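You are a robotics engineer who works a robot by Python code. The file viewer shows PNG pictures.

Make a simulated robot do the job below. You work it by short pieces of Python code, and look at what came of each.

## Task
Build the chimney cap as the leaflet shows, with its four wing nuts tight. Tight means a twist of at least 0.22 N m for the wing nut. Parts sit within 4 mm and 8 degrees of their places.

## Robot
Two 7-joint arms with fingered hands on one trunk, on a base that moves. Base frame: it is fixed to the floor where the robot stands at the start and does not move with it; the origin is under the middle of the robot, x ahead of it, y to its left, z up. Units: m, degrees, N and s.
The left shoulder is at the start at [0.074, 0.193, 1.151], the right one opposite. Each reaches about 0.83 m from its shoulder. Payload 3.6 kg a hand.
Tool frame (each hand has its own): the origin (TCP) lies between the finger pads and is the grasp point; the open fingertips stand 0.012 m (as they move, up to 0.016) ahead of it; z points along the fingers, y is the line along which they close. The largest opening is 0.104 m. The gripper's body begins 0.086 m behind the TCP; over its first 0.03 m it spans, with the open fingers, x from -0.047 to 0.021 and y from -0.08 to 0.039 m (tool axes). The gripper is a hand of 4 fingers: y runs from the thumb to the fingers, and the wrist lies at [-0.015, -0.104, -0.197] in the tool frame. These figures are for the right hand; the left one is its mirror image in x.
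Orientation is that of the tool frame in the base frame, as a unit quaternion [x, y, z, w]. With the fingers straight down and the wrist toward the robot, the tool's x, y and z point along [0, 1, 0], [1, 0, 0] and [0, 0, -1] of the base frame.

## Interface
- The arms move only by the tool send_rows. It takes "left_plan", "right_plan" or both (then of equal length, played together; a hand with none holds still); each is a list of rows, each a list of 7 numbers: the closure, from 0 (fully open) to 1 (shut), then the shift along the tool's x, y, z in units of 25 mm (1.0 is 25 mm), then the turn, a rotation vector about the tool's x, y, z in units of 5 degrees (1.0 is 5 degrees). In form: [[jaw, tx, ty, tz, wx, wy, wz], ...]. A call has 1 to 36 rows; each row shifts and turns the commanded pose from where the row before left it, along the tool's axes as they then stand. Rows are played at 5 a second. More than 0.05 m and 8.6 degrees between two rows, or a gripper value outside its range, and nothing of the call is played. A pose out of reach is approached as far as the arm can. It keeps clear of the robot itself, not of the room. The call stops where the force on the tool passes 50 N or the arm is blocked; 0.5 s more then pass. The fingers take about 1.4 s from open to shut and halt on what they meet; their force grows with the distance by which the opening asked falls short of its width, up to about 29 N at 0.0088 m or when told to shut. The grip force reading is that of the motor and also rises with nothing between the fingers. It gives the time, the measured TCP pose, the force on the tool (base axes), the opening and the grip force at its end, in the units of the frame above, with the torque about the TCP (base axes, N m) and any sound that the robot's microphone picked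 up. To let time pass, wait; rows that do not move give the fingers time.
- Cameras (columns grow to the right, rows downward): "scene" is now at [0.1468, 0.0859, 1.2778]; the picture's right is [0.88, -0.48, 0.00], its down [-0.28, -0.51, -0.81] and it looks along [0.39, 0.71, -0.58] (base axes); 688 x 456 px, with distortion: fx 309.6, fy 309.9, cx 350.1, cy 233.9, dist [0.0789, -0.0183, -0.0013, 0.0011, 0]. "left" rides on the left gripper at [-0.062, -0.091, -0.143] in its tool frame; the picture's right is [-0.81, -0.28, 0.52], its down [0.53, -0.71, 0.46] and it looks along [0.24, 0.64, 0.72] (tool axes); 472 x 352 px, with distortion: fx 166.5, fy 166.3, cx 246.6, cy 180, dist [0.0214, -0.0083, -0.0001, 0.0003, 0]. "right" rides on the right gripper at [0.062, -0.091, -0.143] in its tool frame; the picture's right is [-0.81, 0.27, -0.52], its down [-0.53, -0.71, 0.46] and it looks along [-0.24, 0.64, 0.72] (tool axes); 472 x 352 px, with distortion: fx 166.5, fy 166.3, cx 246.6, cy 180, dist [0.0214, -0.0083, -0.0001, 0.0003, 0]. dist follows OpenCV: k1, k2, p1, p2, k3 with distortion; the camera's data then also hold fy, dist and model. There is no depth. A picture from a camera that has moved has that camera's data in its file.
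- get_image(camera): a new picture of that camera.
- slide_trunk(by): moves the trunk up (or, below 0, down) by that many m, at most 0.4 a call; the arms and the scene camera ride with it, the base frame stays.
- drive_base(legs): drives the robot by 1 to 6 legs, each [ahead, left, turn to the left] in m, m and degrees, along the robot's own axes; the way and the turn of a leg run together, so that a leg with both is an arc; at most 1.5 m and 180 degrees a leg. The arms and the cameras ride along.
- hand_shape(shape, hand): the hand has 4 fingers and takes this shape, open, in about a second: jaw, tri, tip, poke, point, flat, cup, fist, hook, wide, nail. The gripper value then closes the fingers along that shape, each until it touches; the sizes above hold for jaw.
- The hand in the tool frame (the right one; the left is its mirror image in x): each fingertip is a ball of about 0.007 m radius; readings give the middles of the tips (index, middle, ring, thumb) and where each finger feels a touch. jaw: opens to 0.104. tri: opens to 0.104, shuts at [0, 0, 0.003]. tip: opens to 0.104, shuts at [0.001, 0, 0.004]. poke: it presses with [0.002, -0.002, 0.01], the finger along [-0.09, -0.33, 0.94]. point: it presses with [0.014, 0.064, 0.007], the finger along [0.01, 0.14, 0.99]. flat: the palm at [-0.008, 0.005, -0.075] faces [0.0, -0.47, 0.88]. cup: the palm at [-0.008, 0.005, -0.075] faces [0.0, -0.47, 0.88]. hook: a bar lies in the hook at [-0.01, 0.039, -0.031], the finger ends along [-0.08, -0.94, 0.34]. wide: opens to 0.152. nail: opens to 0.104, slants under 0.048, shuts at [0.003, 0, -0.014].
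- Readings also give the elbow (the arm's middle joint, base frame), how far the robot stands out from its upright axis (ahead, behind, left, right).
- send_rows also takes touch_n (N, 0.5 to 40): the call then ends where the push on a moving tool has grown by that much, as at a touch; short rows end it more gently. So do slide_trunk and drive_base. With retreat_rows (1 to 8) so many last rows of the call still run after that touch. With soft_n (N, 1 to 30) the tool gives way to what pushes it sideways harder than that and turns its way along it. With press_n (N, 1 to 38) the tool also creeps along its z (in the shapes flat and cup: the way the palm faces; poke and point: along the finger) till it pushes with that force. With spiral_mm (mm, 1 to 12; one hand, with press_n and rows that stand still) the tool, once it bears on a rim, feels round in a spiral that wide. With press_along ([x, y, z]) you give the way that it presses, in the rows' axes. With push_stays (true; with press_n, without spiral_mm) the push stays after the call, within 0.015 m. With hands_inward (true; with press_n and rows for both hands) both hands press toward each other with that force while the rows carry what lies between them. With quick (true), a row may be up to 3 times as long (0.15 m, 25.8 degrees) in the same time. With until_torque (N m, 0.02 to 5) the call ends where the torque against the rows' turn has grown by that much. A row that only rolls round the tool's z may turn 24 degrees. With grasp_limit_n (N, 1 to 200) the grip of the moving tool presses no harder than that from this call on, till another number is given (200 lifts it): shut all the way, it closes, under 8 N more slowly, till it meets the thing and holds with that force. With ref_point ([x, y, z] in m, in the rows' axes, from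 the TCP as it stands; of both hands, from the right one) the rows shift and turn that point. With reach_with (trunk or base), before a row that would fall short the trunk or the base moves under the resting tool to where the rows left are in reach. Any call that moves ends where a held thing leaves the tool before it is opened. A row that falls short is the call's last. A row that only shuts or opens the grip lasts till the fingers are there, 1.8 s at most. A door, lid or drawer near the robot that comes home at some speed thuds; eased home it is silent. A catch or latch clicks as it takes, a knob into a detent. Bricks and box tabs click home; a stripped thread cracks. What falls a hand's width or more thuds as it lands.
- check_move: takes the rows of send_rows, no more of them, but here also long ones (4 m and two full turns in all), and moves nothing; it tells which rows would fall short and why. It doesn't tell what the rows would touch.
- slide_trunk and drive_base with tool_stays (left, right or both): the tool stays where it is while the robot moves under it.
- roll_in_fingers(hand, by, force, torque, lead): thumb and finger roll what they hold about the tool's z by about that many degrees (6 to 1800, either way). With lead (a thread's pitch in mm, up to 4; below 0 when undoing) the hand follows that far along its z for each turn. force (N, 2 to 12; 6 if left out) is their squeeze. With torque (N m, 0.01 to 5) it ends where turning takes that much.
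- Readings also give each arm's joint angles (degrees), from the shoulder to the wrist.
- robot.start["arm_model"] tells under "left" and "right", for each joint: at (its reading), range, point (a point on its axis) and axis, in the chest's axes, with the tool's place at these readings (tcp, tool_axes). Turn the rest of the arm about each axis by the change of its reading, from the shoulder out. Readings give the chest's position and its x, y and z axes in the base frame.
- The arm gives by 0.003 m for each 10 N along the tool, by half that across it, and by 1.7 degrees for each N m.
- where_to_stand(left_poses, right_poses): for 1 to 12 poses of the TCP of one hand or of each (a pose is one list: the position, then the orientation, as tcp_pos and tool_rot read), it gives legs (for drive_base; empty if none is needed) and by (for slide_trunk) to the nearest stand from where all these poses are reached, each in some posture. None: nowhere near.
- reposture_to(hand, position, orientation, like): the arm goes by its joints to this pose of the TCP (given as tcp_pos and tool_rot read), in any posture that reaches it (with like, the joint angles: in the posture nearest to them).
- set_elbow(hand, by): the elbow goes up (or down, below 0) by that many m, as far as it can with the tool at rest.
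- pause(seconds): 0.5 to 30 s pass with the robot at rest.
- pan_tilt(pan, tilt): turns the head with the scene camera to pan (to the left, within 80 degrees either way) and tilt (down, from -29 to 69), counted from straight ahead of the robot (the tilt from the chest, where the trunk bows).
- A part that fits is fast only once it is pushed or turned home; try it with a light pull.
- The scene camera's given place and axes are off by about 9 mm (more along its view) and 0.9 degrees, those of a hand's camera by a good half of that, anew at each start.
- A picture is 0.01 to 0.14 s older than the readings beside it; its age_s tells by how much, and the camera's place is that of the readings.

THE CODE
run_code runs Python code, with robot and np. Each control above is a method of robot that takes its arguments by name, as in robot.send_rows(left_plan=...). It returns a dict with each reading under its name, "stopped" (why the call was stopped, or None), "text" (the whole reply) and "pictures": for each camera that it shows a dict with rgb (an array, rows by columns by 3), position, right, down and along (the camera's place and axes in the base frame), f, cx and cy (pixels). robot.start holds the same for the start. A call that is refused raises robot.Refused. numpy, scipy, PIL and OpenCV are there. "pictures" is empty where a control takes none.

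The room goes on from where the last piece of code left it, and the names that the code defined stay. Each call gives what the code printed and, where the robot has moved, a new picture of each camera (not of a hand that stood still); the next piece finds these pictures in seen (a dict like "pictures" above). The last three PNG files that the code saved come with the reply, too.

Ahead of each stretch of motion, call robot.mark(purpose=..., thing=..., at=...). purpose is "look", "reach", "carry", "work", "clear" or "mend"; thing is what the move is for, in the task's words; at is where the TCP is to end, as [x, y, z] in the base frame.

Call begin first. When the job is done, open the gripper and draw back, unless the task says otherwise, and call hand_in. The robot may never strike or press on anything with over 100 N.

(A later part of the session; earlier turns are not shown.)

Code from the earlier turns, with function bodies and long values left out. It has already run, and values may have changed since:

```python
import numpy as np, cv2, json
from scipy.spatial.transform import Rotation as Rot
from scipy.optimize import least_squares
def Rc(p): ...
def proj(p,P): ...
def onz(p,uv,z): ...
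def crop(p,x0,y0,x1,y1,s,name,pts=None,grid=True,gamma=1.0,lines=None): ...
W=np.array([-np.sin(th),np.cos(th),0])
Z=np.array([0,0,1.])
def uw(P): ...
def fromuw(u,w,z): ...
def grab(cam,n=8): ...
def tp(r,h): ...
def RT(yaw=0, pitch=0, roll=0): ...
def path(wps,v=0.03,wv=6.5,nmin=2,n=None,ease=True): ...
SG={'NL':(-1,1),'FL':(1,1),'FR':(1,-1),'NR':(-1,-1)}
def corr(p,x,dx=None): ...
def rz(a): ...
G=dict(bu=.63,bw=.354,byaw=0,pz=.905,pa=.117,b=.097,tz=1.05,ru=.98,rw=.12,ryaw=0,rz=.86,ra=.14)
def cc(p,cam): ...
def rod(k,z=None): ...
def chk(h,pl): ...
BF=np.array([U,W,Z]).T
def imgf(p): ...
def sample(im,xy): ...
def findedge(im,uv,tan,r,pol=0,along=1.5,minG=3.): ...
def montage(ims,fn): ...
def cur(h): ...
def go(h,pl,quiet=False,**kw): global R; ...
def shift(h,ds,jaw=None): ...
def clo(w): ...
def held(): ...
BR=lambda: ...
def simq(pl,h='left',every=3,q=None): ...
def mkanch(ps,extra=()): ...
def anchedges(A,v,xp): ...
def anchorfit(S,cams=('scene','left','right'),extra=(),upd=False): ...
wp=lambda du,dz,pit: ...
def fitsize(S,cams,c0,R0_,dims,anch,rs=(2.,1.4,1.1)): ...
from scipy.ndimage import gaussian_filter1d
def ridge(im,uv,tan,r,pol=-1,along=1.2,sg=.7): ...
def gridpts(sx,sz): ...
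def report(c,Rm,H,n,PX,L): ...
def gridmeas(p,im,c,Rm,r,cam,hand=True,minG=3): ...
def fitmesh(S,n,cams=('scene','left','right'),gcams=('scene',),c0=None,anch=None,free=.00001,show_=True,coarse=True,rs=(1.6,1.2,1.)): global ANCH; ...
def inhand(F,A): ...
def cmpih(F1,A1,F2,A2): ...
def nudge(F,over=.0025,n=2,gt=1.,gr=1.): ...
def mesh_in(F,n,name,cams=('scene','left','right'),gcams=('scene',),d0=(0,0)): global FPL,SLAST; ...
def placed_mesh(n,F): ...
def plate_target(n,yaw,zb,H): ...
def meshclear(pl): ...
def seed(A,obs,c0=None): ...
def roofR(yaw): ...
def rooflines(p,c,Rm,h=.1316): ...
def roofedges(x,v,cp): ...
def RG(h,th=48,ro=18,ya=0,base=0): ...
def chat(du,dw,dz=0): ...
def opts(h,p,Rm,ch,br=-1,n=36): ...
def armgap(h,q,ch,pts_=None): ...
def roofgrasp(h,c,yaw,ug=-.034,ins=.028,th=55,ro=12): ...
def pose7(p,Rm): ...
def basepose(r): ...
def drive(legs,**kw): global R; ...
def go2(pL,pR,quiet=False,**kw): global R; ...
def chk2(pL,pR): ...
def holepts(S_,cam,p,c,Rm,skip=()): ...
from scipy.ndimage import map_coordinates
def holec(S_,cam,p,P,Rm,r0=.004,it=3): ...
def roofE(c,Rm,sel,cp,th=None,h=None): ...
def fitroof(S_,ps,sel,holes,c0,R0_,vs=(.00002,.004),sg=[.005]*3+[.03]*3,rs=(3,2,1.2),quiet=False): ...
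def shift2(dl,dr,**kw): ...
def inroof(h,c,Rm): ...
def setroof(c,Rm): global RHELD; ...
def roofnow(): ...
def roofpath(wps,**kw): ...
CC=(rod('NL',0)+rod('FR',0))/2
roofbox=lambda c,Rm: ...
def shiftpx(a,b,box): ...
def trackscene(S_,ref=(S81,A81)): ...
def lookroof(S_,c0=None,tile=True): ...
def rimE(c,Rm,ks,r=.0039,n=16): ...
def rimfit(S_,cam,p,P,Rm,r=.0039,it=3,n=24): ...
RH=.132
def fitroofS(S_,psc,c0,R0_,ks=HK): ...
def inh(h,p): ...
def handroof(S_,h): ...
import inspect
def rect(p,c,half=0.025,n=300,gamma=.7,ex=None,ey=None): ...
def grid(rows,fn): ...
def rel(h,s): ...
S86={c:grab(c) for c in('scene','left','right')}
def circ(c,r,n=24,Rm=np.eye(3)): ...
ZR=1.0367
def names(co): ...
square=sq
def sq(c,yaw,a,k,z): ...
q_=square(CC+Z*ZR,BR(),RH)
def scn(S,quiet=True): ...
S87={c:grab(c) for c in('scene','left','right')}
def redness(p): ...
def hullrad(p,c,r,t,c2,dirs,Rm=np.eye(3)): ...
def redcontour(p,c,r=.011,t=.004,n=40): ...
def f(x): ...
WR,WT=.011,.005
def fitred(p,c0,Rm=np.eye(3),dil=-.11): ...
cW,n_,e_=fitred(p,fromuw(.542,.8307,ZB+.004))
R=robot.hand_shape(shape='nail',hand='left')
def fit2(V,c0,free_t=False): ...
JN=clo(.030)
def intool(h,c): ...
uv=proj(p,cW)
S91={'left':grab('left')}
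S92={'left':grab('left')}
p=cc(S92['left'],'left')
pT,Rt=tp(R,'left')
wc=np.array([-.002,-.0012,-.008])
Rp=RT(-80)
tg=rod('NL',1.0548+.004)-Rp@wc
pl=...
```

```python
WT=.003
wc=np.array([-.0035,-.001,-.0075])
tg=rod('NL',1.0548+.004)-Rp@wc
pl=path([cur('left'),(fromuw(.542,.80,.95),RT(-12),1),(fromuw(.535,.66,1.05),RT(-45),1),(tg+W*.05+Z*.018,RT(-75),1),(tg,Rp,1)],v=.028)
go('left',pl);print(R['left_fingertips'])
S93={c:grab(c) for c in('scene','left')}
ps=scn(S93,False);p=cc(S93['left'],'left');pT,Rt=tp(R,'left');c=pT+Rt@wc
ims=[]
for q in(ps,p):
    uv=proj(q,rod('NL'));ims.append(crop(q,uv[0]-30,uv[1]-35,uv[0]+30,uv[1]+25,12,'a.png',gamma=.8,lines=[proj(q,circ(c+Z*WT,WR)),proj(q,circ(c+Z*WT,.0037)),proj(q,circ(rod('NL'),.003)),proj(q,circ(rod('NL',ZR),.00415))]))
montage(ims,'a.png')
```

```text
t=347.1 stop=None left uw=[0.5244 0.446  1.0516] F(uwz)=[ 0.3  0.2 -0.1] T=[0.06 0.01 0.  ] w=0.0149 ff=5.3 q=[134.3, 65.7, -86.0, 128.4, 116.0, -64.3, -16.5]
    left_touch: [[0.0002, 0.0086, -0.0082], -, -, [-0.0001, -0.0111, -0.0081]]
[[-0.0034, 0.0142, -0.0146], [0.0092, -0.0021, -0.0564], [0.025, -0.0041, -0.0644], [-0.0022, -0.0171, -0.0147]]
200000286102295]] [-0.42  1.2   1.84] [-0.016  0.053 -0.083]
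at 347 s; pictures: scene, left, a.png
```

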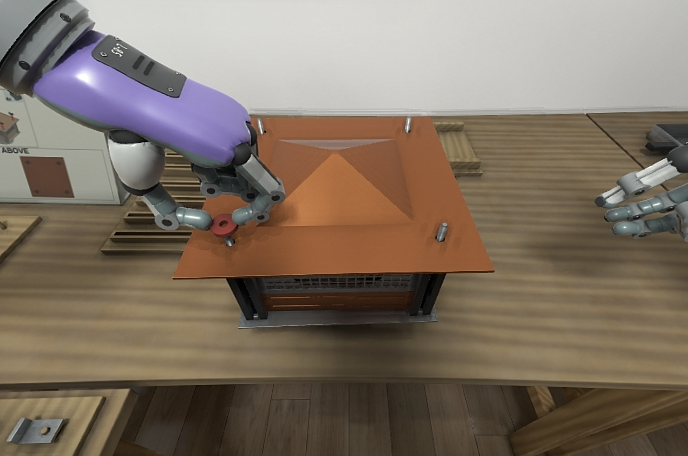

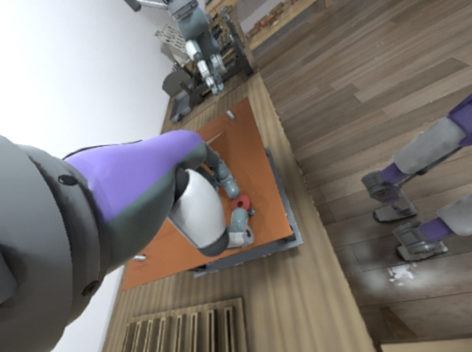

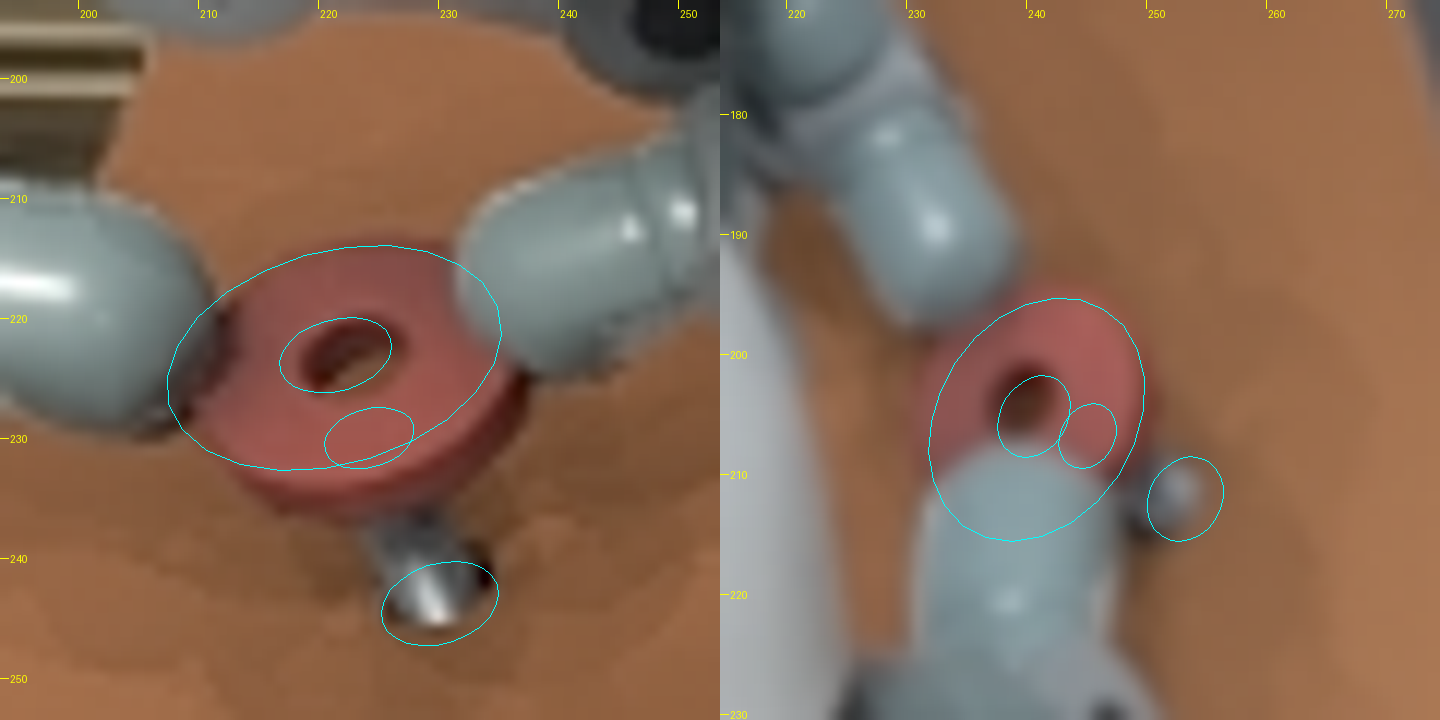

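```python
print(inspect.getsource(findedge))
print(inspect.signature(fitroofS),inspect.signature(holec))
ps86=scn(S86)
# pyramid geometry from the clear scene picture
for uv in((257.0,227.2),(412.6,222.7),(277.0,141.6),(393.8,140.0)): print((BR().T@(onz(ps86,uv,ZR)-CC-Z*ZR)*1000).round(1))
ps87=scn(S87,False)
L=[proj(ps87,np.linspace(a,b,12)) for a,b in zip(q_[:-1],q_[1:])]+[proj(ps87,circ(rod(k,1.0548),.003)) for k in SG]+[proj(ps87,circ(rod(k,ZR),.00415)) for k in SG]
crop(ps87,165,100,505,335,4,'a.png',lines=L)
qb=square(CC+Z*G['pz'],BR(),G['pa'])
L=[proj(p,np.linspace(a,b,12)) for a,b in zip(q_[:-1],q_[1:])]+[proj(p,np.linspace(a,b,12)) for a,b in zip(qb[:-1],qb[1:])]+[proj(p,circ(rod(k,1.0548),.003)) for k in SG]+[proj(p,circ(rod(k,ZR),.00415)) for k in SG]
crop(p,110,85,315,305,5,'b.png',lines=L)
```

```text
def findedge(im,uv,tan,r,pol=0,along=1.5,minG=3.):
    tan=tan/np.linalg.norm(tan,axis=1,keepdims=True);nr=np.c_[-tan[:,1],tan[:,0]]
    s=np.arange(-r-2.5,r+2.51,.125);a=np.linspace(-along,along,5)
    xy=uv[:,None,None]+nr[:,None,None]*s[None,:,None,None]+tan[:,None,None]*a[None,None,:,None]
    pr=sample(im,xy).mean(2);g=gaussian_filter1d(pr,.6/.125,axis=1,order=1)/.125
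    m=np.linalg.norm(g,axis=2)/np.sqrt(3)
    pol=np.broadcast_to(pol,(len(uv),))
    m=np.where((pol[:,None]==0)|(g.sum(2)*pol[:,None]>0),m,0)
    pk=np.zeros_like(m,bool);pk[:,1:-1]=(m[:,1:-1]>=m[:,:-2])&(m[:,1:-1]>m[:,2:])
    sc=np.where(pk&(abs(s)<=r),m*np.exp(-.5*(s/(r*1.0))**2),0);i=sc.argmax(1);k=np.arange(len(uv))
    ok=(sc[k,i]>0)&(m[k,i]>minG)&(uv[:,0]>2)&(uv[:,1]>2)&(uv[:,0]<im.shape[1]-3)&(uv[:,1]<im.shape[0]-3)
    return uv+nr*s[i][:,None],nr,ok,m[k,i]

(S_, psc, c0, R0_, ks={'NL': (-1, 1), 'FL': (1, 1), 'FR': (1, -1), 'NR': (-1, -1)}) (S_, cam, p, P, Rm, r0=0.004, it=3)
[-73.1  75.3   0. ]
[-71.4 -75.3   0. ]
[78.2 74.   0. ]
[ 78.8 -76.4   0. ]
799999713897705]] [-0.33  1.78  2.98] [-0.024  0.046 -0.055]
at 347 s; pictures: a.png, b.png
```

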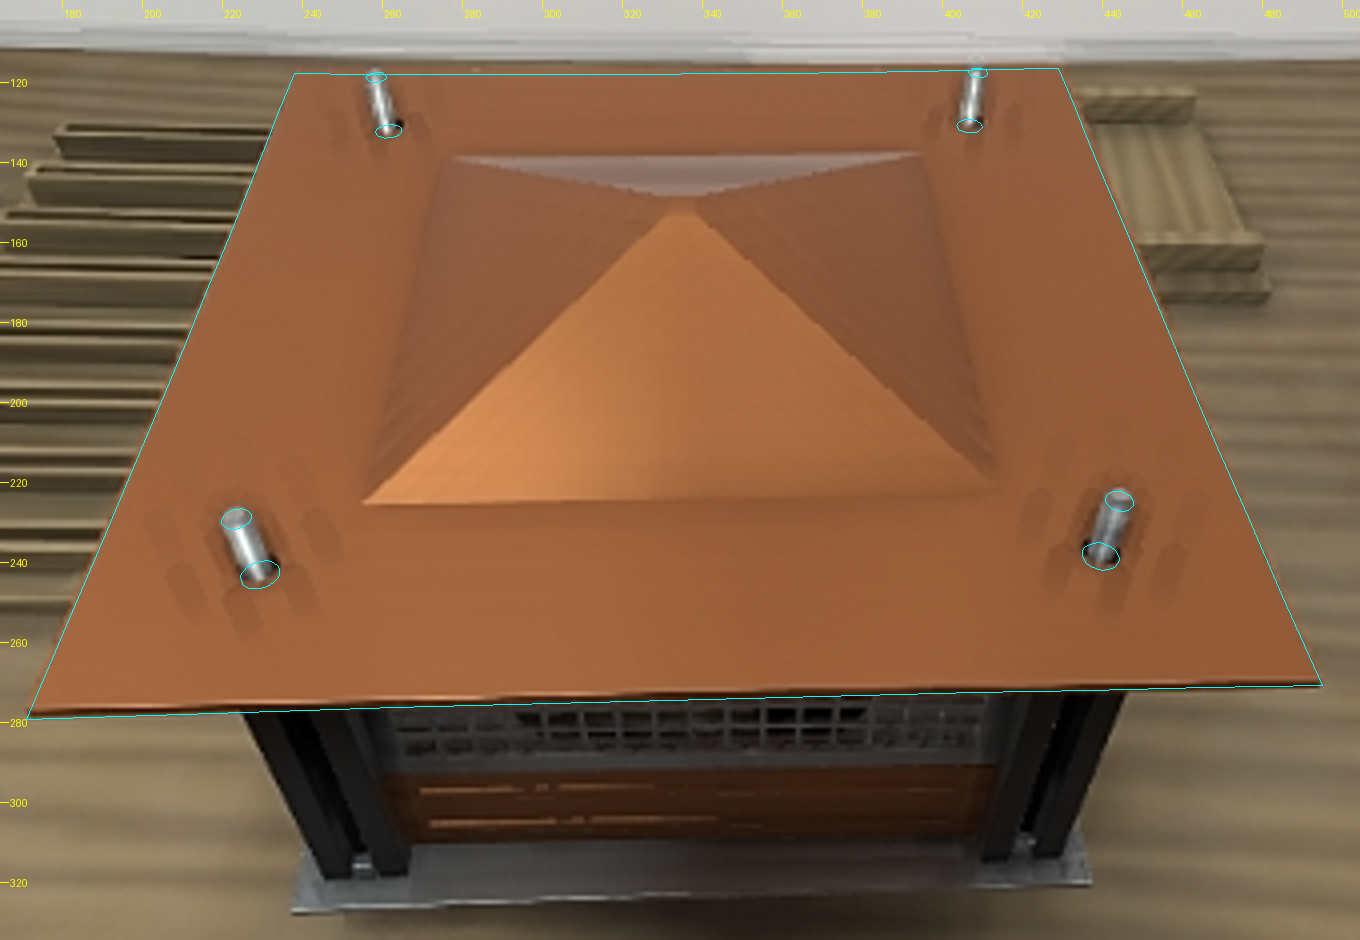

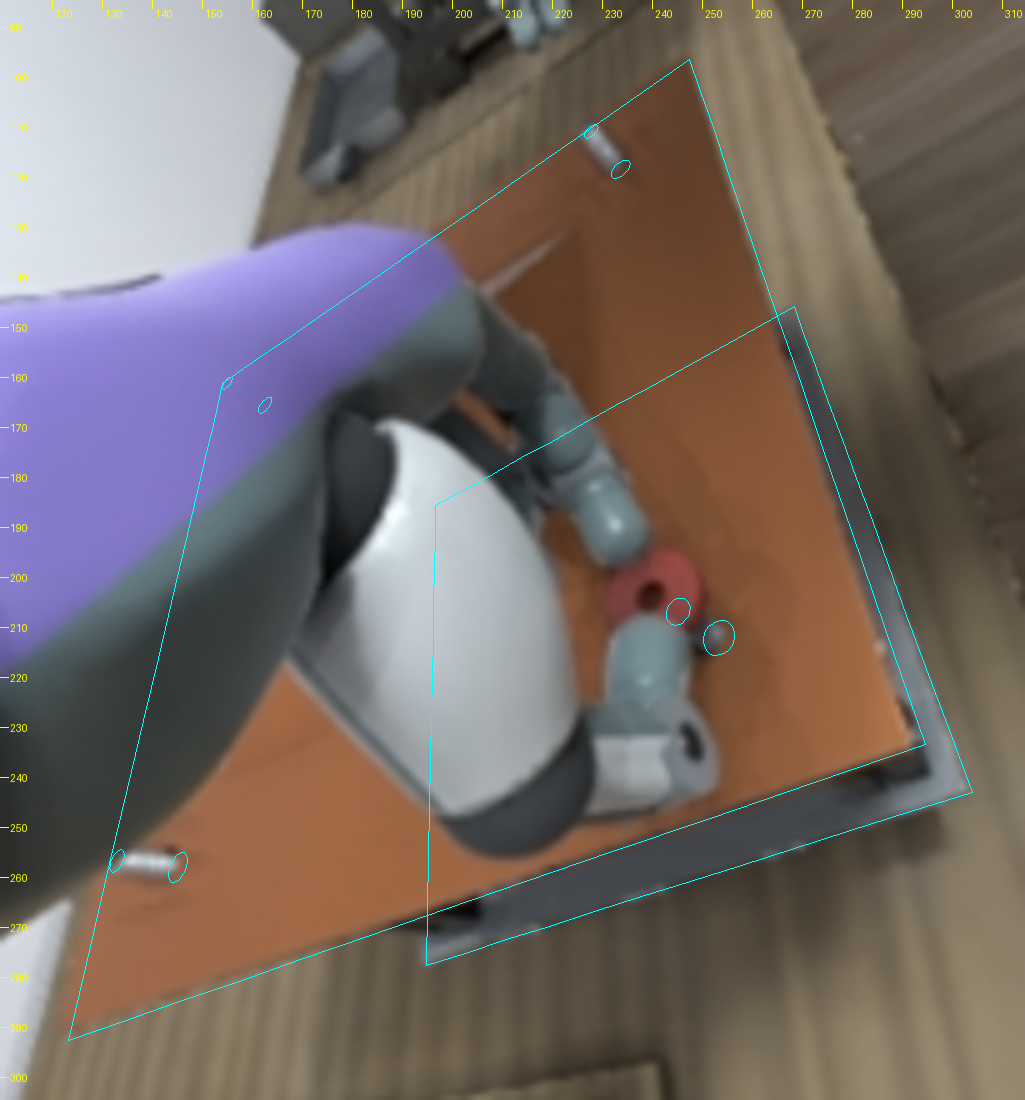

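```python
ROOFX=np.array([0.,0.,0.,0.])  # du,dw (mm), yaw(deg), dz(mm) of the roof against the base
def roofpose(x=None):
    x=ROOFX if x is None else x
    return CC+BF@np.r_[x[:2],0]*1e-3+Z*(ZR+x[3]*1e-3),Rot.from_euler('z',x[2],degrees=True).as_matrix()@BR()
def step1d(img,uv,nr,r,pol,along=1.0,sig=.5):
    """edge of a scalar image; pol=+1: rises along nr. returns offset, strength, values before/after"""
    s=np.arange(-r-2.5,r+2.51,.1);a=np.linspace(-along,along,3);tn=np.c_[nr[:,1],-nr[:,0]]
    xy=uv[:,None,None]+nr[:,None,None]*s[None,:,None,None]+tn[:,None,None]*a[None,None,:,None]
    pr=map_coordinates(img,[xy[...,1],xy[...,0]],order=3,mode='nearest',prefilter=False).mean(2)
    g=gaussian_filter1d(pr,sig/.1,axis=1,order=1)/.1*pol
    pk=np.zeros_like(g,bool);pk[:,1:-1]=(g[:,1:-1]>=g[:,:-2])&(g[:,1:-1]>g[:,2:])
    sc=np.where(pk&(abs(s)<=r),g*np.exp(-.5*(s/(1.5*r))**2),0);i=sc.argmax(1);k=np.arange(len(uv))
    H_,W_=img.shape;ok=(sc[k,i]>0)&(uv[:,0]>4)&(uv[:,1]>4)&(uv[:,0]<W_-5)&(uv[:,1]<H_-5)
    return s[i],np.where(ok,g[k,i],0)
from scipy.ndimage import spline_filter
def chans(p):
    if '_ch' not in p or p['_ch'][0] is not p['f32']:
        a=imgf(p).astype(float);d={'rg':a[...,0]-a[...,1],'gb':a[...,1]-a[...,2],'rb':a[...,0]-a[...,2],'L':a@np.array([.3,.59,.11]),'r':a[...,0]}
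        p['_ch']=(p['f32'],{k:spline_filter(v) for k,v in d.items()})
    return p['_ch'][1]
def iscop(a): return (a[...,0]-a[...,1]>.13*a[...,0]+6)&(a[...,1]-a[...,2]>.12*a[...,0])&(a[...,0]>50)&(a[...,0]-a[...,1]>.85*(a[...,1]-a[...,2]))
def front(p,P): X=(P-np.array(p['position']))@Rc(p);return (X[:,2]>.03)&(np.hypot(X[:,0],X[:,1])<1.7*X[:,2])
def cagefeat(p,x=None):
    """points, outward 3d directions and kind"""
    c,Rm=roofpose(x);o=np.array(p['position']);P=[];N=[];T=[];K=[]
    for j,(nx,ny) in enumerate(((-1,0),(0,1),(1,0),(0,-1))):
        n=Rm@np.array([nx,ny,0.]);t=np.cross(Z,n);vis=(o-c)@n>RH
        for a in np.linspace(-.126,.126,30): P.append(c+n*RH+t*a);N.append(n);T.append(t);K.append('e%d%s'%(j,'v' if vis else ''))
    for k in SG:
        d=rod(k)-o;d[2]=0;d/=np.linalg.norm(d);l=np.cross(Z,d)
        for z in np.linspace(ZR+.006,1.0535,6):
            for sg in(1,-1): P.append(rod(k,z)+l*sg*.003);N.append(l*sg);T.append(Z);K.append('r'+k)
        for a in(-.5,0,.5):
            n=d*np.cos(a)+l*np.sin(a);P.append(rod(k)+n*.003);N.append(n);T.append(np.cross(Z,n));K.append('t'+k)
    return np.array(P),np.array(N),np.array(T),np.array(K)
def normals(p,P,N,T):
    uv=proj(p,P);tn=proj(p,P+T*1e-3)-uv;nr=np.c_[-tn[:,1],tn[:,0]];nr/=np.linalg.norm(nr,axis=1,keepdims=True)
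    nr*=np.sign(((proj(p,P+N*1e-3)-uv)*nr).sum(1))[:,None];return uv,nr
def cagemeas(p,r,x=None,skip=()):
    P,N,T,K=cagefeat(p,x);fr=front(p,P);uv,nr=normals(p,P,N,T);uv[~fr]=-50;ch_=chans(p);a=imgf(p)
    e=np.array([k[0]=='e' for k in K])
    o1,g1=step1d(ch_['rg'],uv,nr,r,-1,1.5);o2,g2=step1d(ch_['rb'],uv,nr,r,1,.5)
    off=np.where(e,o1,o2);g=np.where(e,g1,g2);m=uv+nr*off[:,None]
    ins=sample(a,m-nr*2.5);out=sample(a,m+nr*2.5);in1=sample(a,m-nr*1.5)
    ok=np.where(e,iscop(ins)&~iscop(out)&(g>5)&(out[:,2]<out[:,0]+18),iscop(out)&(in1[:,0]-in1[:,2]<.6*(out[:,0]-out[:,2]))&(g>10))&fr
    ok&=np.array([not(k[0]!='e' and k[1:] in skip) for k in K]);return m,nr,ok,K
def anchorviews(views,freeroof=False,skip=(),rs=(2.5,1.5,1.2),verbose=True,sv=(.001,.004)):
    ks=list(views);X=np.r_[ROOFX,np.zeros(9*len(ks))]
    sc=np.r_[[1,1,.4,.5] if freeroof else [.01]*4,np.tile([sv[0]]*3+[sv[1]]*3+[.3,.3,.5],len(ks))];X0=X.copy()
    for r in rs:
        M={k:cagemeas(corr(views[k],X[4+9*i:][:6]),r,X[:4],skip) for i,k in enumerate(ks)}
        F={k:cagefeat(corr(views[k],X[4+9*i:][:6]),X[:4]) for i,k in enumerate(ks)}
        def f(y,rep=False):
            X=y*sc;res=[(X-X0)/sc]
            for i,k in enumerate(ks):
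                p=corr(views[k],X[4+9*i:][:6]);m,nr,ok,K=M[k];P=cagefeat(p,X[:4])[0] if freeroof else F[k][0];d=X[4+9*i+6:][:3]
                dil=np.array([d[2] if q[-1]=='v' else d[0] if q[0]=='e' else d[1] for q in K])
                e=((m-proj(p,P))*nr).sum(1)-dil;w=np.array([.7 if q[-1]=='v' else .5 if q[0]=='e' else .3 for q in K]);res.append((e/w)[ok])
                if rep: print('  ',k,'rms %.2f'%e[ok].std(),' '.join(f"{q}:{np.median(e[ok&(K==q)]):.2f}({(ok&(K==q)).sum()})" for q in dict.fromkeys(K) if (ok&(K==q)).any()),'| dv',(X[4+9*i:][:3]*1e3).round(1),np.degrees(X[7+9*i:][:3]).round(2),'dil',d.round(2))
            return np.concatenate(res)
        s=least_squares(f,X/sc,loss='soft_l1',max_nfev=15);X=s.x*sc
    if verbose: f(s.x,True)
    return {k:corr(views[k],X[4+9*i:][:6]) for i,k in enumerate(ks)},X[:4],M
VV,xr,M=anchorviews({'s86':ps86,'s87':ps87,'l86':cc(S86['left'],'left'),'r86':cc(S86['right'],'right'),'l93':cc(S93['left'],'left')},freeroof=True);print(xr)
def cagelines(p):
    c,Rm=roofpose();q=square(c,Rm,RH);return [proj(p,np.linspace(a,b,12)) for a,b in zip(q[:-1],q[1:])]+[proj(p,circ(rod(k),.003)) for k in SG]+[proj(p,circ(c+Rm@np.r_[np.array(SG[k])*G['b'],0],.00415)) for k in SG]
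ROOFX=xr
crop(VV['s87'],165,100,505,300,4,'a.png',lines=cagelines(VV['s87']),pts=M['s87'][0][M['s87'][2]])
crop(VV['l93'],110,85,315,305,5,'b.png',lines=cagelines(VV['l93']),pts=M['l93'][0][M['l93'][2]]);
```

```text
s86 rms 0.13 e0v:0.06(29) e1:-0.00(30) e2:0.00(28) e3:-0.00(30) rNL:0.05(12) tNL:-0.01(3) rFL:-0.01(12) rFR:-0.05(12) rNR:0.05(12) tNR:-0.11(3) | dv [-0.6 -0.1 -0.5] [-0.07  0.08  0.09] dil [-0.21  0.    0.56]
   s87 rms 0.15 e0v:0.05(30) e1:-0.08(30) e2:0.04(28) e3:0.00(30) rNL:-0.01(12) tNL:-0.00(3) rFL:-0.01(12) rFR:-0.02(12) rNR:0.08(12) tNR:-0.01(3) | dv [-0.  -0.3  0. ] [-0.15  0.02  0.14] dil [-0.2   0.01  0.39]
   l86 rms 0.26 e0:0.07(6) e1v:-0.05(14) e2:-0.04(13) rNL:-0.14(8) tNL:-0.11(3) rFL:0.14(12) tFL:0.06(3) | dv [-0.2  1.4 -0.8] [-0.13  0.02 -0.24] dil [ 0.22  0.21 -0.09]
   r86 rms 0.12 e0:-0.00(8) e2:-0.02(14) e3v:0.08(22) rFR:0.05(12) tFR:-0.04(3) rNR:-0.05(12) tNR:-0.03(3) | dv [ 0.5 -0.1 -1. ] [-0.04 -0.01 -0.02] dil [0.11 0.15 0.22]
   l93 rms 0.23 e0v:-0.10(28) e1v:0.11(30) e2:0.02(5) e3:-0.01(12) rNL:0.05(1) rFL:-0.15(8) rNR:0.10(12) | dv [ 0.1 -0.7 -0.2] [-0.17  0.21 -0.17] dil [0.11 0.25 0.02]
[ 0.397  -0.471  -0.3504  1.0576]
at 347 s; pictures: a.png, b.png
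```

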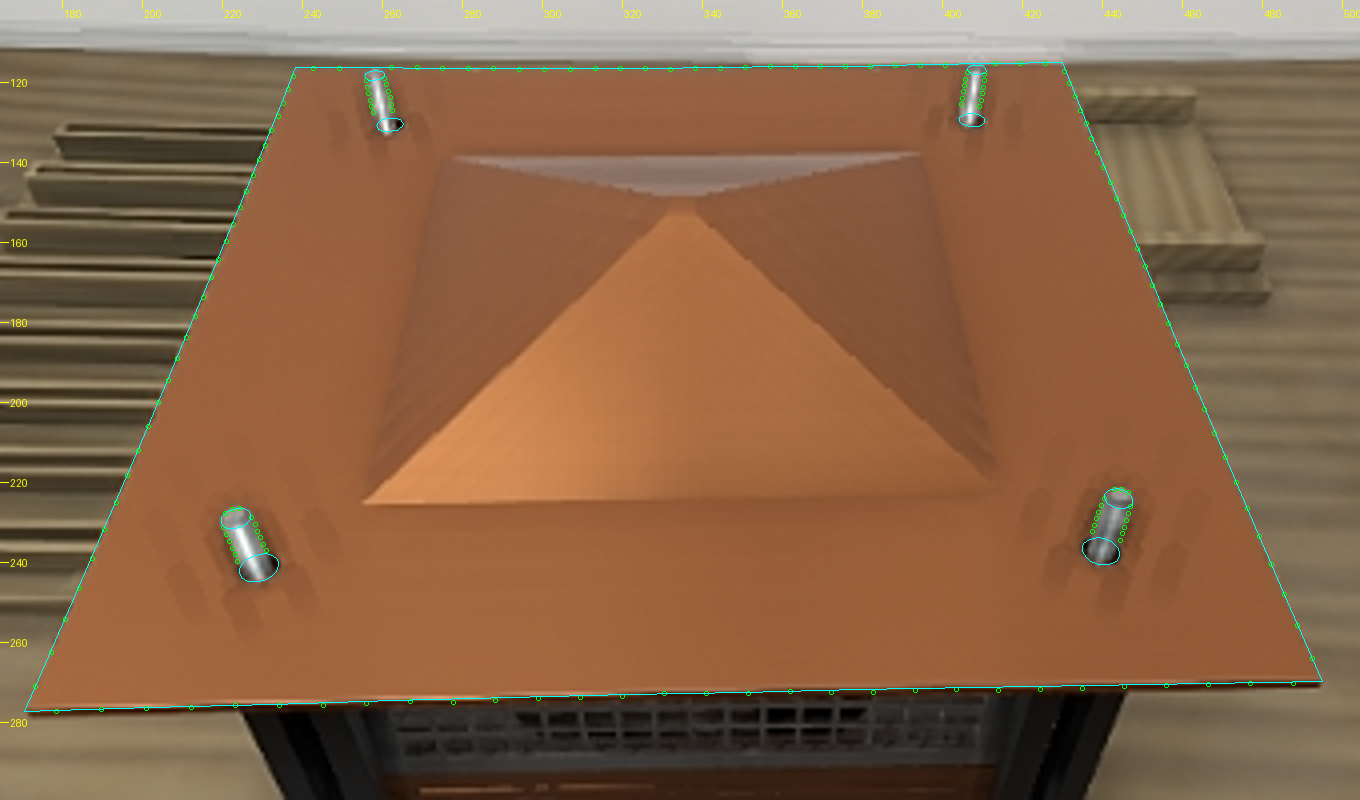

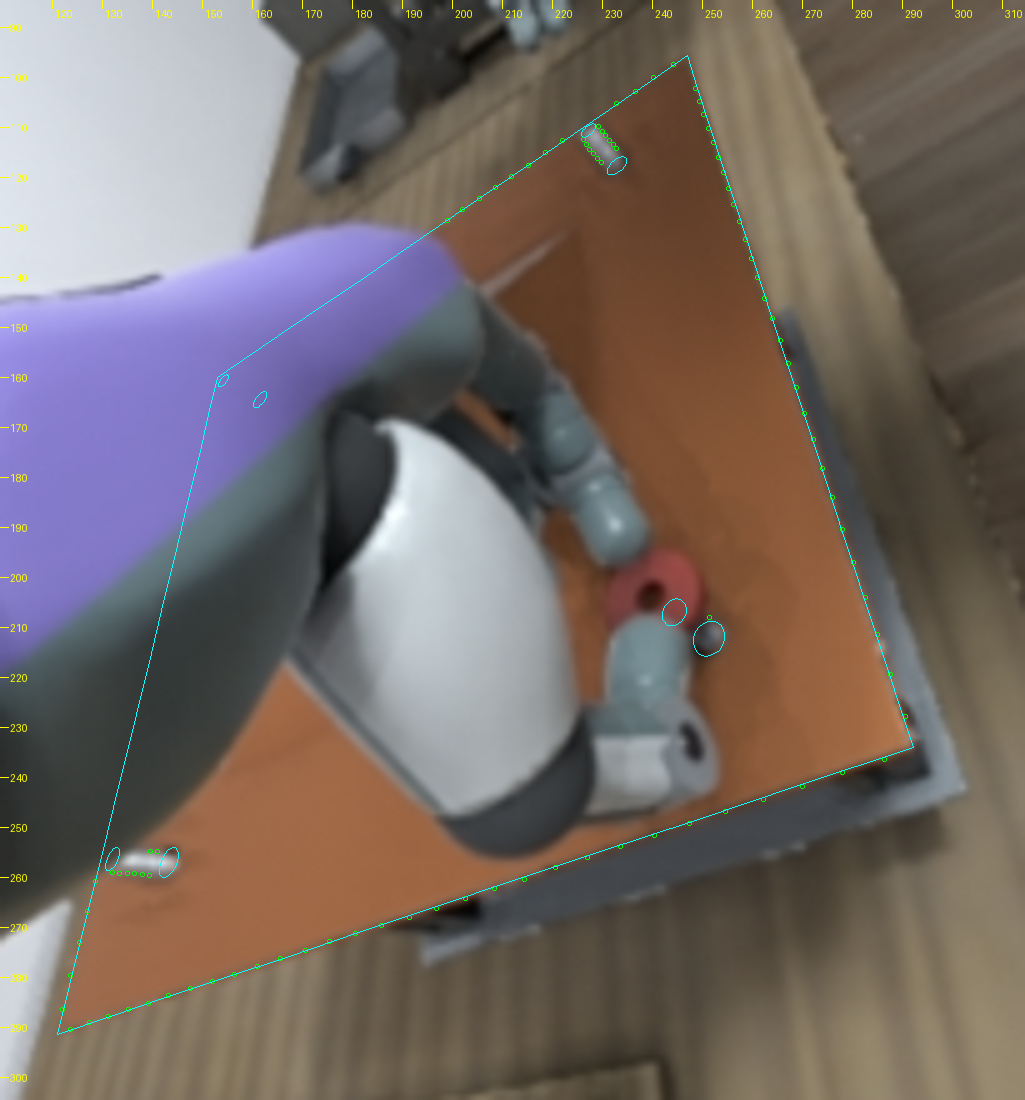

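```python
def isred(a): return (a[...,0]-a[...,1]>.25*a[...,0])&(a[...,1]-a[...,2]<.14*a[...,0])&(a[...,0]>35)
def isfing(a): return (a[...,0]-a[...,1]<.06*a[...,0])
WHR=.0034
def washfeat(p,c,Rm,rh,t):
    o=np.array(p['position']);d=c-o;d-=Rm[:,2]*(d@Rm[:,2]);d/=np.linalg.norm(d);l=np.cross(Rm[:,2],d);P=[];N=[];T=[];K=[]
    for a in np.radians(np.arange(0,360,10)):
        n=d*np.cos(a)+l*np.sin(a);tt=np.cross(Rm[:,2],n)
        if np.cos(a)>-.1: P.append(c+n*WR);N.append(n);T.append(tt);K.append('far')
        else:
            P.append(c+n*WR-Rm[:,2]*t);N.append(n);T.append(tt);K.append('bot')
            if np.cos(a)<-.6: P.append(c+n*WR);N.append(n);T.append(tt);K.append('near')
    for a in np.radians(np.arange(0,360,20)):
        n=d*np.cos(a)+l*np.sin(a);P.append(c+n*rh);N.append(n);T.append(np.cross(Rm[:,2],n));K.append('hole')
    return np.array(P),np.array(N),np.array(T),np.array(K)
def tiltR(a,b): return Rot.from_rotvec(BF@np.radians([a,b,0.])).as_matrix()
def washfit(V,c0,free=False,rs=(2.5,1.5,1.2),fn='a.png',k=None,verbose=True):
    ks=list(V);X=np.r_[0,0,0,0,0,WHR*1e3,WT*1e3,np.zeros(len(ks))];X0=X.copy();sc=np.r_[3,3,2,8,8,[.5,.7] if free else [.1,.1],[.25]*len(ks)]
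    def geo(X,p): return washfeat(p,c0+BF@X[:3]*1e-3,tiltR(*X[3:5]),X[5]*1e-3,X[6]*1e-3)
    for r in rs:
        M={}
        for n in ks:
            p=V[n];P,N,T,K=geo(X,p);uv,nr=normals(p,P,N,T);ch_=chans(p);a=imgf(p)
            o1,g1=step1d(ch_['gb'],uv,nr,r,1,.7,.7);o2,g2=step1d(ch_['r'],uv,nr,min(r,1.2),-1,.7);o3,g3=step1d(ch_['r'],uv,nr,r,1,.4)
            off=np.where(K=='hole',o3,np.where(K=='near',o2,o1));m=uv+nr*off[:,None]
            ins=sample(a,m-nr*2.2);out=sample(a,m+nr*2.5);out2=sample(a,m+nr*4)
            ok=np.where(K=='hole',isred(sample(a,m+nr*1.5))&isred(out)&(g3>6),np.where(K=='near',isred(ins)&(g2>8)&~isfing(out2)&~isfing(out),isred(ins)&~isred(out2)&~isfing(out)&(out[:,1]-out[:,2]>.14*out[:,0])&(g1>3)))
            M[n]=(m,nr,ok,K)
        def f(y,rep=False):
            X=y*sc;res=[(X-X0)/sc]
            for i,n in enumerate(ks):
                m,nr,ok,K=M[n];e=((m-proj(V[n],geo(X,V[n])[0]))*nr).sum(1)-np.where((K=='far')|(K=='bot'),X[7+i],0)
                res.append((e/np.where(K=='hole',.4,.5))[ok])
                if rep: print('  ',n,' '.join(f"{q}:{np.mean(e[ok&(K==q)]):.2f}±{np.std(e[ok&(K==q)]):.2f}({(ok&(K==q)).sum()})" for q in dict.fromkeys(K) if (ok&(K==q)).any()))
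            return np.concatenate(res)
        s=least_squares(f,X/sc,loss='soft_l1',max_nfev=20);X=s.x*sc
    if verbose: f(s.x,True)
    sd=np.sqrt(np.diag(np.linalg.inv(s.jac.T@s.jac)))*sc;c=c0+BF@X[:3]*1e-3;Rm=tiltR(*X[3:5]);ims=[]
    print('   tilt',X[3:5].round(1),'hole r, t',X[5:7].round(2),'dil',X[7:].round(2),'sd',sd[:5].round(2))
    for n in ks:
        q=V[n];uv=proj(q,c);Ls=[proj(q,circ(c,WR,36,Rm)),proj(q,circ(c,X[5]*1e-3,24,Rm))]+(cagelines(q) if k else [])
        ims.append(crop(q,uv[0]-26,uv[1]-20,uv[0]+26,uv[1]+30,13,fn,gamma=.8,lines=Ls,pts=M[n][0][M[n][2]]))
    montage(ims,fn);return c,Rm
def views(S,skip=(),cams=('scene','left'),verbose=False):
    V={}
    for n in cams:
        p=scn(S) if n=='scene' else cc(S[n],n)
        V[n]=anchorviews({n:p},skip=skip,verbose=verbose,rs=(3.5,2,1.2))[0][n]
    return V
V=views(S93,verbose=True)
pT,Rt=tp(R,'left');c,Rm=washfit(V,pT+Rt@wc+Z*WT,free=True,k='NL')
print('washer underside - rod tip',(BF.T@(c-Rm[:,2]*WT-rod('NL'))*1e3).round(2),'in tool',intool('left',c))
```

```text
scene rms 0.16 e0v:-0.03(29) e1:0.01(8) e2:0.02(27) e3:-0.08(30) rNL:0.09(4) rFL:-0.01(12) rFR:-0.01(12) rNR:-0.01(12) tNR:-0.00(3) | dv [-0.3 -0.4 -0.1] [-0.17  0.07  0.14] dil [-0.1   0.01  0.54]
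   left rms 0.23 e0v:-0.09(28) e1v:0.12(30) e2:0.10(5) e3:-0.02(12) rNL:0.04(1) rFL:-0.15(8) rNR:0.10(12) | dv [ 0.1 -0.7 -0.2] [-0.17  0.21 -0.17] dil [0.11 0.25 0.02]
   scene far:-0.12±0.14(10) bot:0.13±0.22(12) near:0.05±0.09(11) hole:0.07±0.16(18)
   left far:0.12±0.12(12) bot:-0.25±0.07(6) near:-0.35±0.13(4) hole:-0.15±0.30(14)
   tilt [-0.5 -7.2] hole r, t [3.48 4.3 ] dil [0.01 0.01] sd [0.15 0.1  0.18 1.34 1.07]
washer underside - rod tip [ 1.28 -1.04  4.16] in tool [ -3.9   0.4 -10.3]
at 347 s; pictures: a.png
```

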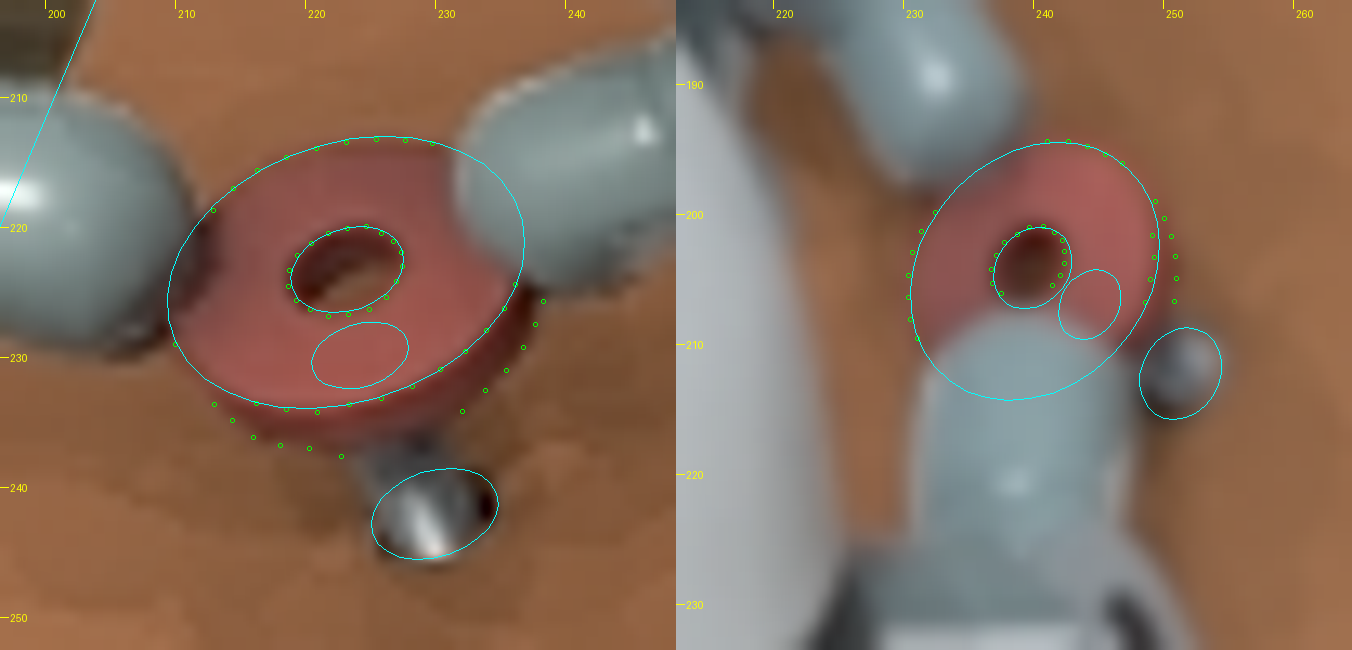

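```python
WT=.004;WHR=.0035
def mvp(h,a,b,dR=np.eye(3),n=2,jaw=None,**kw):
    p,Rm,j=cur(h);j2=j if jaw is None else jaw
    return go(h,path([(p,Rm,j),(b+dR@(p-a),dR@Rm,j2)],n=n),**kw)
cb=c-Rm[:,2]*WT
mvp('left',cb,rod('NL')+Z*.0016,tiltR(0,6),n=3)
S94={c:grab(c) for c in('scene','left')};V=views(S94)
c,Rm=washfit(V,rod('NL')+Z*(.0016+WT),k='NL');cb=c-Rm[:,2]*WT
print('washer underside - rod tip',(BF.T@(cb-rod('NL'))*1e3).round(2),'in tool',intool('left',c))
```

```text
t=348.1 stop=None left uw=[0.5229 0.4464 1.0488] F(uwz)=[-0.4 -0.6  0.6] T=[-0.   -0.01  0.  ] w=0.0149 ff=5.0 q=[132.9, 64.0, -86.1, 124.7, 120.2, -67.0, -17.2]
    left_touch: [[0.0001, 0.009, -0.0084], -, -, [0.0001, -0.0109, -0.0085]]
   scene far:-0.16±0.15(9) bot:0.15±0.15(12) near:0.03±0.08(11) hole:0.05±0.13(18)
   left far:0.10±0.13(12) bot:-0.16±0.23(7) near:-0.32±0.17(5) hole:-0.12±0.22(14)
   tilt [-0.5 -1.3] hole r, t [3.48 4.04] dil [0.11 0.01] sd [0.14 0.1  0.16 1.22 0.94]
washer underside - rod tip [-0.27 -0.07  1.25] in tool [ -4.7  -0.3 -10.8]
at 348 s; pictures: scene, left, a.png
```

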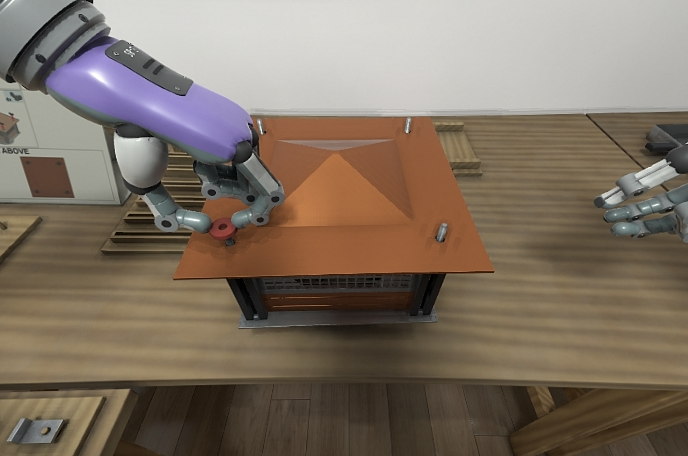

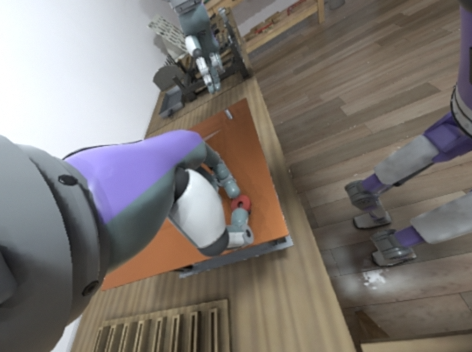

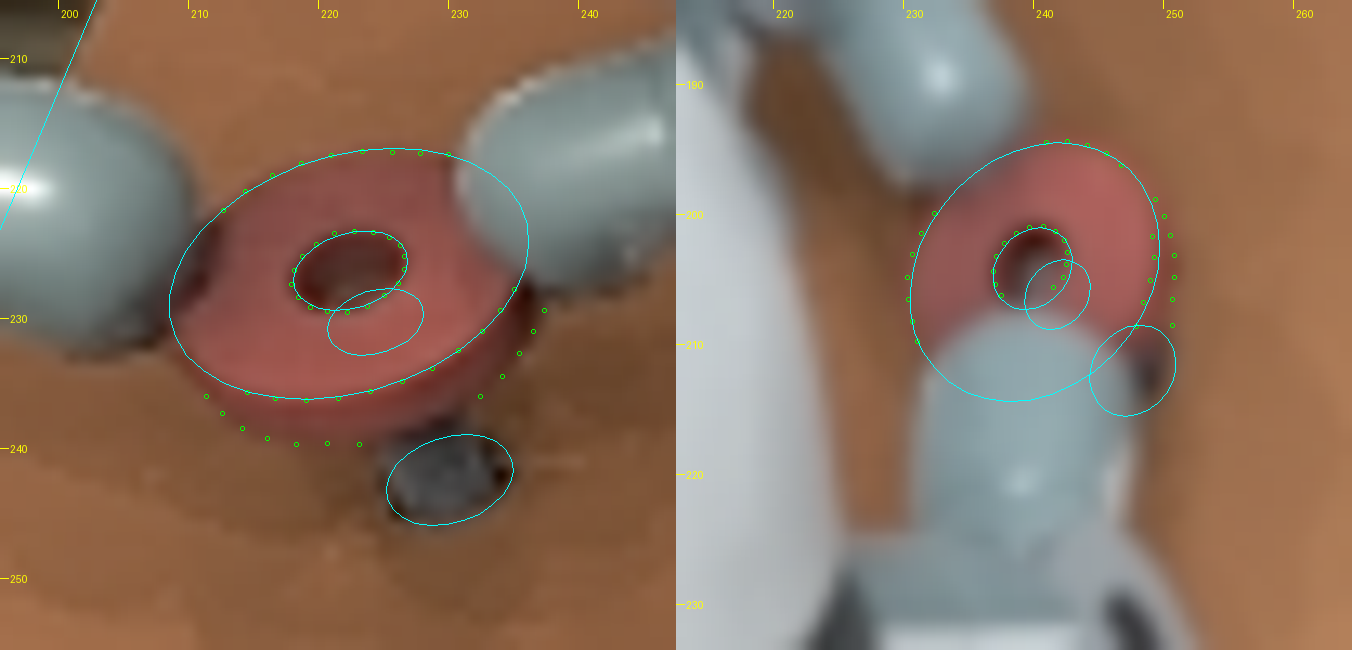

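```python
go('left',shift('left',[(.0002,0,-.0015),(0,0,-.002),(0,0,-.003),(0,0,-.004),(0,0,-.004),(0,0,-.0025)]),touch_n=2)
S95={c:grab(c) for c in('scene','left')};V=views(S95,skip=('NL',))
c,Rm=washfit(V,rod('NL')+Z*(-.015+WT),k='NL');cb=c-Rm[:,2]*WT
print('washer underside - rod tip',(BF.T@(cb-rod('NL'))*1e3).round(2),'in tool',intool('left',c))
```

```text
t=349.6 stop=None left uw=[0.5215 0.4461 1.0317] F(uwz)=[-0.4 -0.3  1. ] T=[-0.02  0.02 -0.02] w=0.0149 ff=5.0 q=[130.7, 64.6, -86.9, 125.8, 118.0, -65.2, -17.7]
    left_touch: [[0.0005, 0.009, -0.0081], -, -, [0.0011, -0.0112, -0.0084]]
   scene far:-0.10±0.19(6) bot:0.08±0.10(15) near:-0.00±0.09(11) hole:0.19±0.28(9)
   left far:0.09±0.12(10) bot:-0.14±0.09(9) near:-0.30±0.10(6) hole:0.15±0.18(5)
   tilt [ 0.2 -0.1] hole r, t [3.91 4.01] dil [ 0.2 -0.1] sd [0.16 0.12 0.22 1.55 1.09]
washer underside - rod tip [ -0.69  -0.42 -15.85] in tool [ -3.7  -0.  -10.9]
at 350 s; pictures: scene, left, a.png
```

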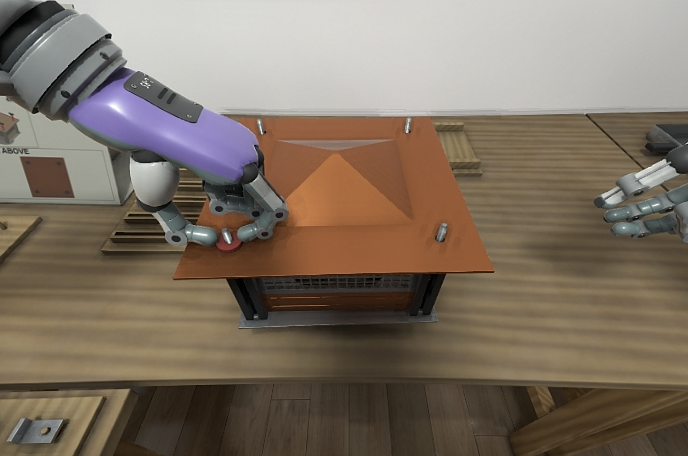

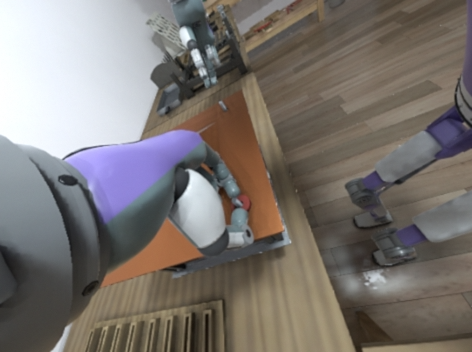

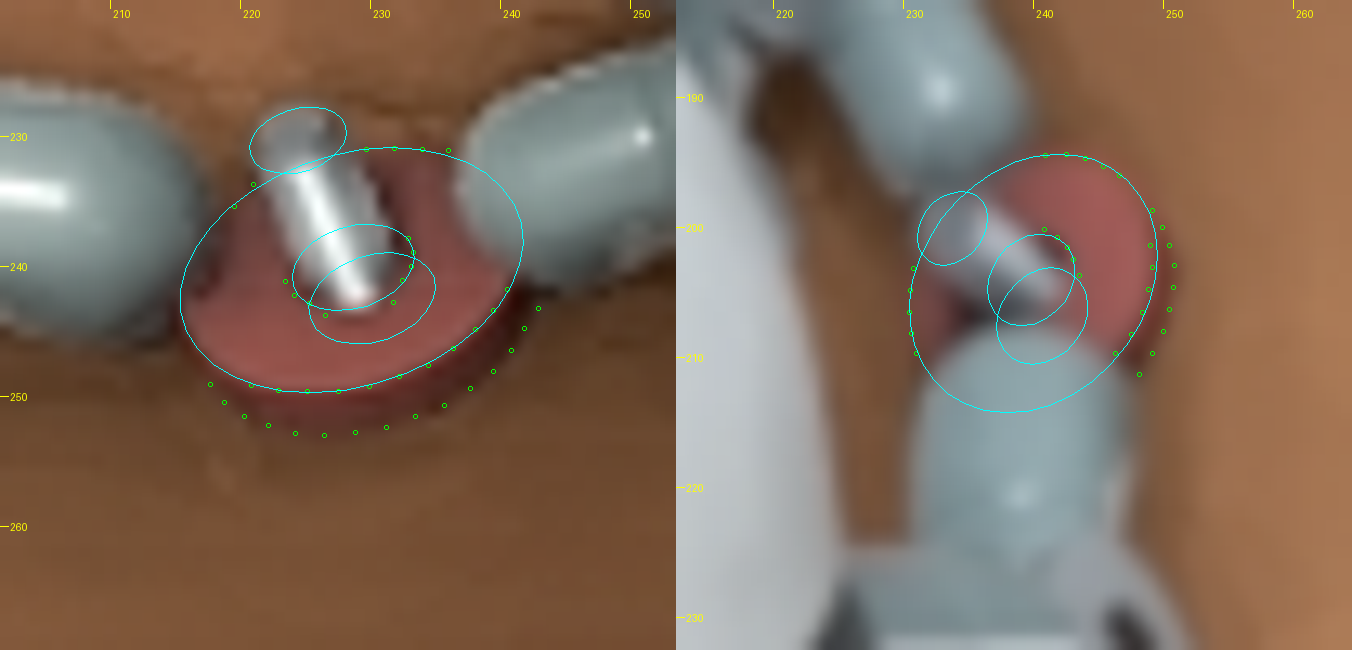

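```python
WASH=[fromuw(.5638,w,.870) for w in(.8958,.9605,1.0255,1.0905)]
NUT=[fromuw(a,b,0.87) for a,b in((0.6075,0.8925),(0.6533,0.9425),(0.6605,1.0035),(0.6205,1.0522))]
NYAW=[-5,79,8,-58]   # direction of the wings from U, towards W
def obst(skipw=(),skipn=()):
    O=[(uw(c)[:2],.011) for j,c in enumerate(WASH) if j not in skipw]+[(uw(c)[:2],.006) for c in WASH]
    for j,(c,a) in enumerate(zip(NUT,NYAW)):
        if j not in skipn: O+=[(uw(c)[:2],.0075)]+[(uw(c)[:2]+rz(a)@np.array([s,0]),.002) for s in(-.02,-.014,.014,.02)]
    return O
def yawgap(c,yaw,O,L=.047):
    P=uw(c)[:2]+np.outer(np.r_[np.linspace(.02,L,6),-np.linspace(.02,L,6)],rz(yaw)@np.array([1,0]))
    return min(np.linalg.norm(P-o,axis=1).min()-r-.008 for o,r in O if np.linalg.norm(o-uw(c)[:2])>.004)
for j in(1,2,3): print(j,[(y,int(yawgap(WASH[j],y,obst(range(j+1)))*1000)) for y in range(-45,91,15)])
wt=np.array([-.0033,-.0008,-.0150])  # middle of the washer's top face in the tool frame, for a pinch
Rw=RT(10);p0,R0,_=cur('left');JN=clo(.031)
hov=WASH[1]-Rw@wt+Z*.028
pl=path([(p0,R0,JN),(p0+Z*.035+W*.004,R0,JN),(fromuw(.535,.62,1.055),RT(-50),JN),(fromuw(.555,.85,.96),RT(-8),JN),(hov,Rw,JN)],v=.034)
print(len(pl));chk('left',pl);simq(pl)
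```

```text
1 [(-45, 20), (-30, 29), (-15, 28), (0, 30), (15, 32), (30, 29), (45, 26), (60, 14), (75, 4), (90, 0)]
2 [(-45, 26), (-30, 26), (-15, 20), (0, 12), (15, 2), (30, 0), (45, 6), (60, 12), (75, 4), (90, 0)]
3 [(-45, 7), (-30, -4), (-15, 0), (0, 11), (15, 22), (30, 31), (45, 31), (60, 19), (75, 9), (90, 4)]
20
   CHECK: every row is in reach
0 [0.52 0.45 1.05] [133.  64. -85. 125. 120. -67. -17.] [0.39 0.79 1.19] 0.0 0.222
3 [0.53 0.51 1.06] [136.  76. -85. 127. 117. -70. -12.] [0.33 0.82 1.18] 0.0 0.264
6 [0.54 0.63 1.05] [136.  94. -85. 124. 112. -73. -16.] [0.23 0.84 1.16] 0.0 0.32
9 [0.54 0.72 1.03] [133. 103. -87. 117. 105. -70. -17.] [0.19 0.84 1.14] 0.0 0.32
12 [0.55 0.81 0.98] [130. 106. -93. 107.  98. -62. -15.] [0.17 0.83 1.14] 0.0 0.32
15 [0.56 0.9  0.93] [ 127.  105. -100.   93.   96.  -51.  -14.] [0.18 0.83 1.14] 0.0 0.32
18 [0.56 0.96 0.88] [ 125.  100. -108.   79.  100.  -42.  -15.] [0.2  0.84 1.14] 0.0 0.32
at 350 s; pictures: scene
```

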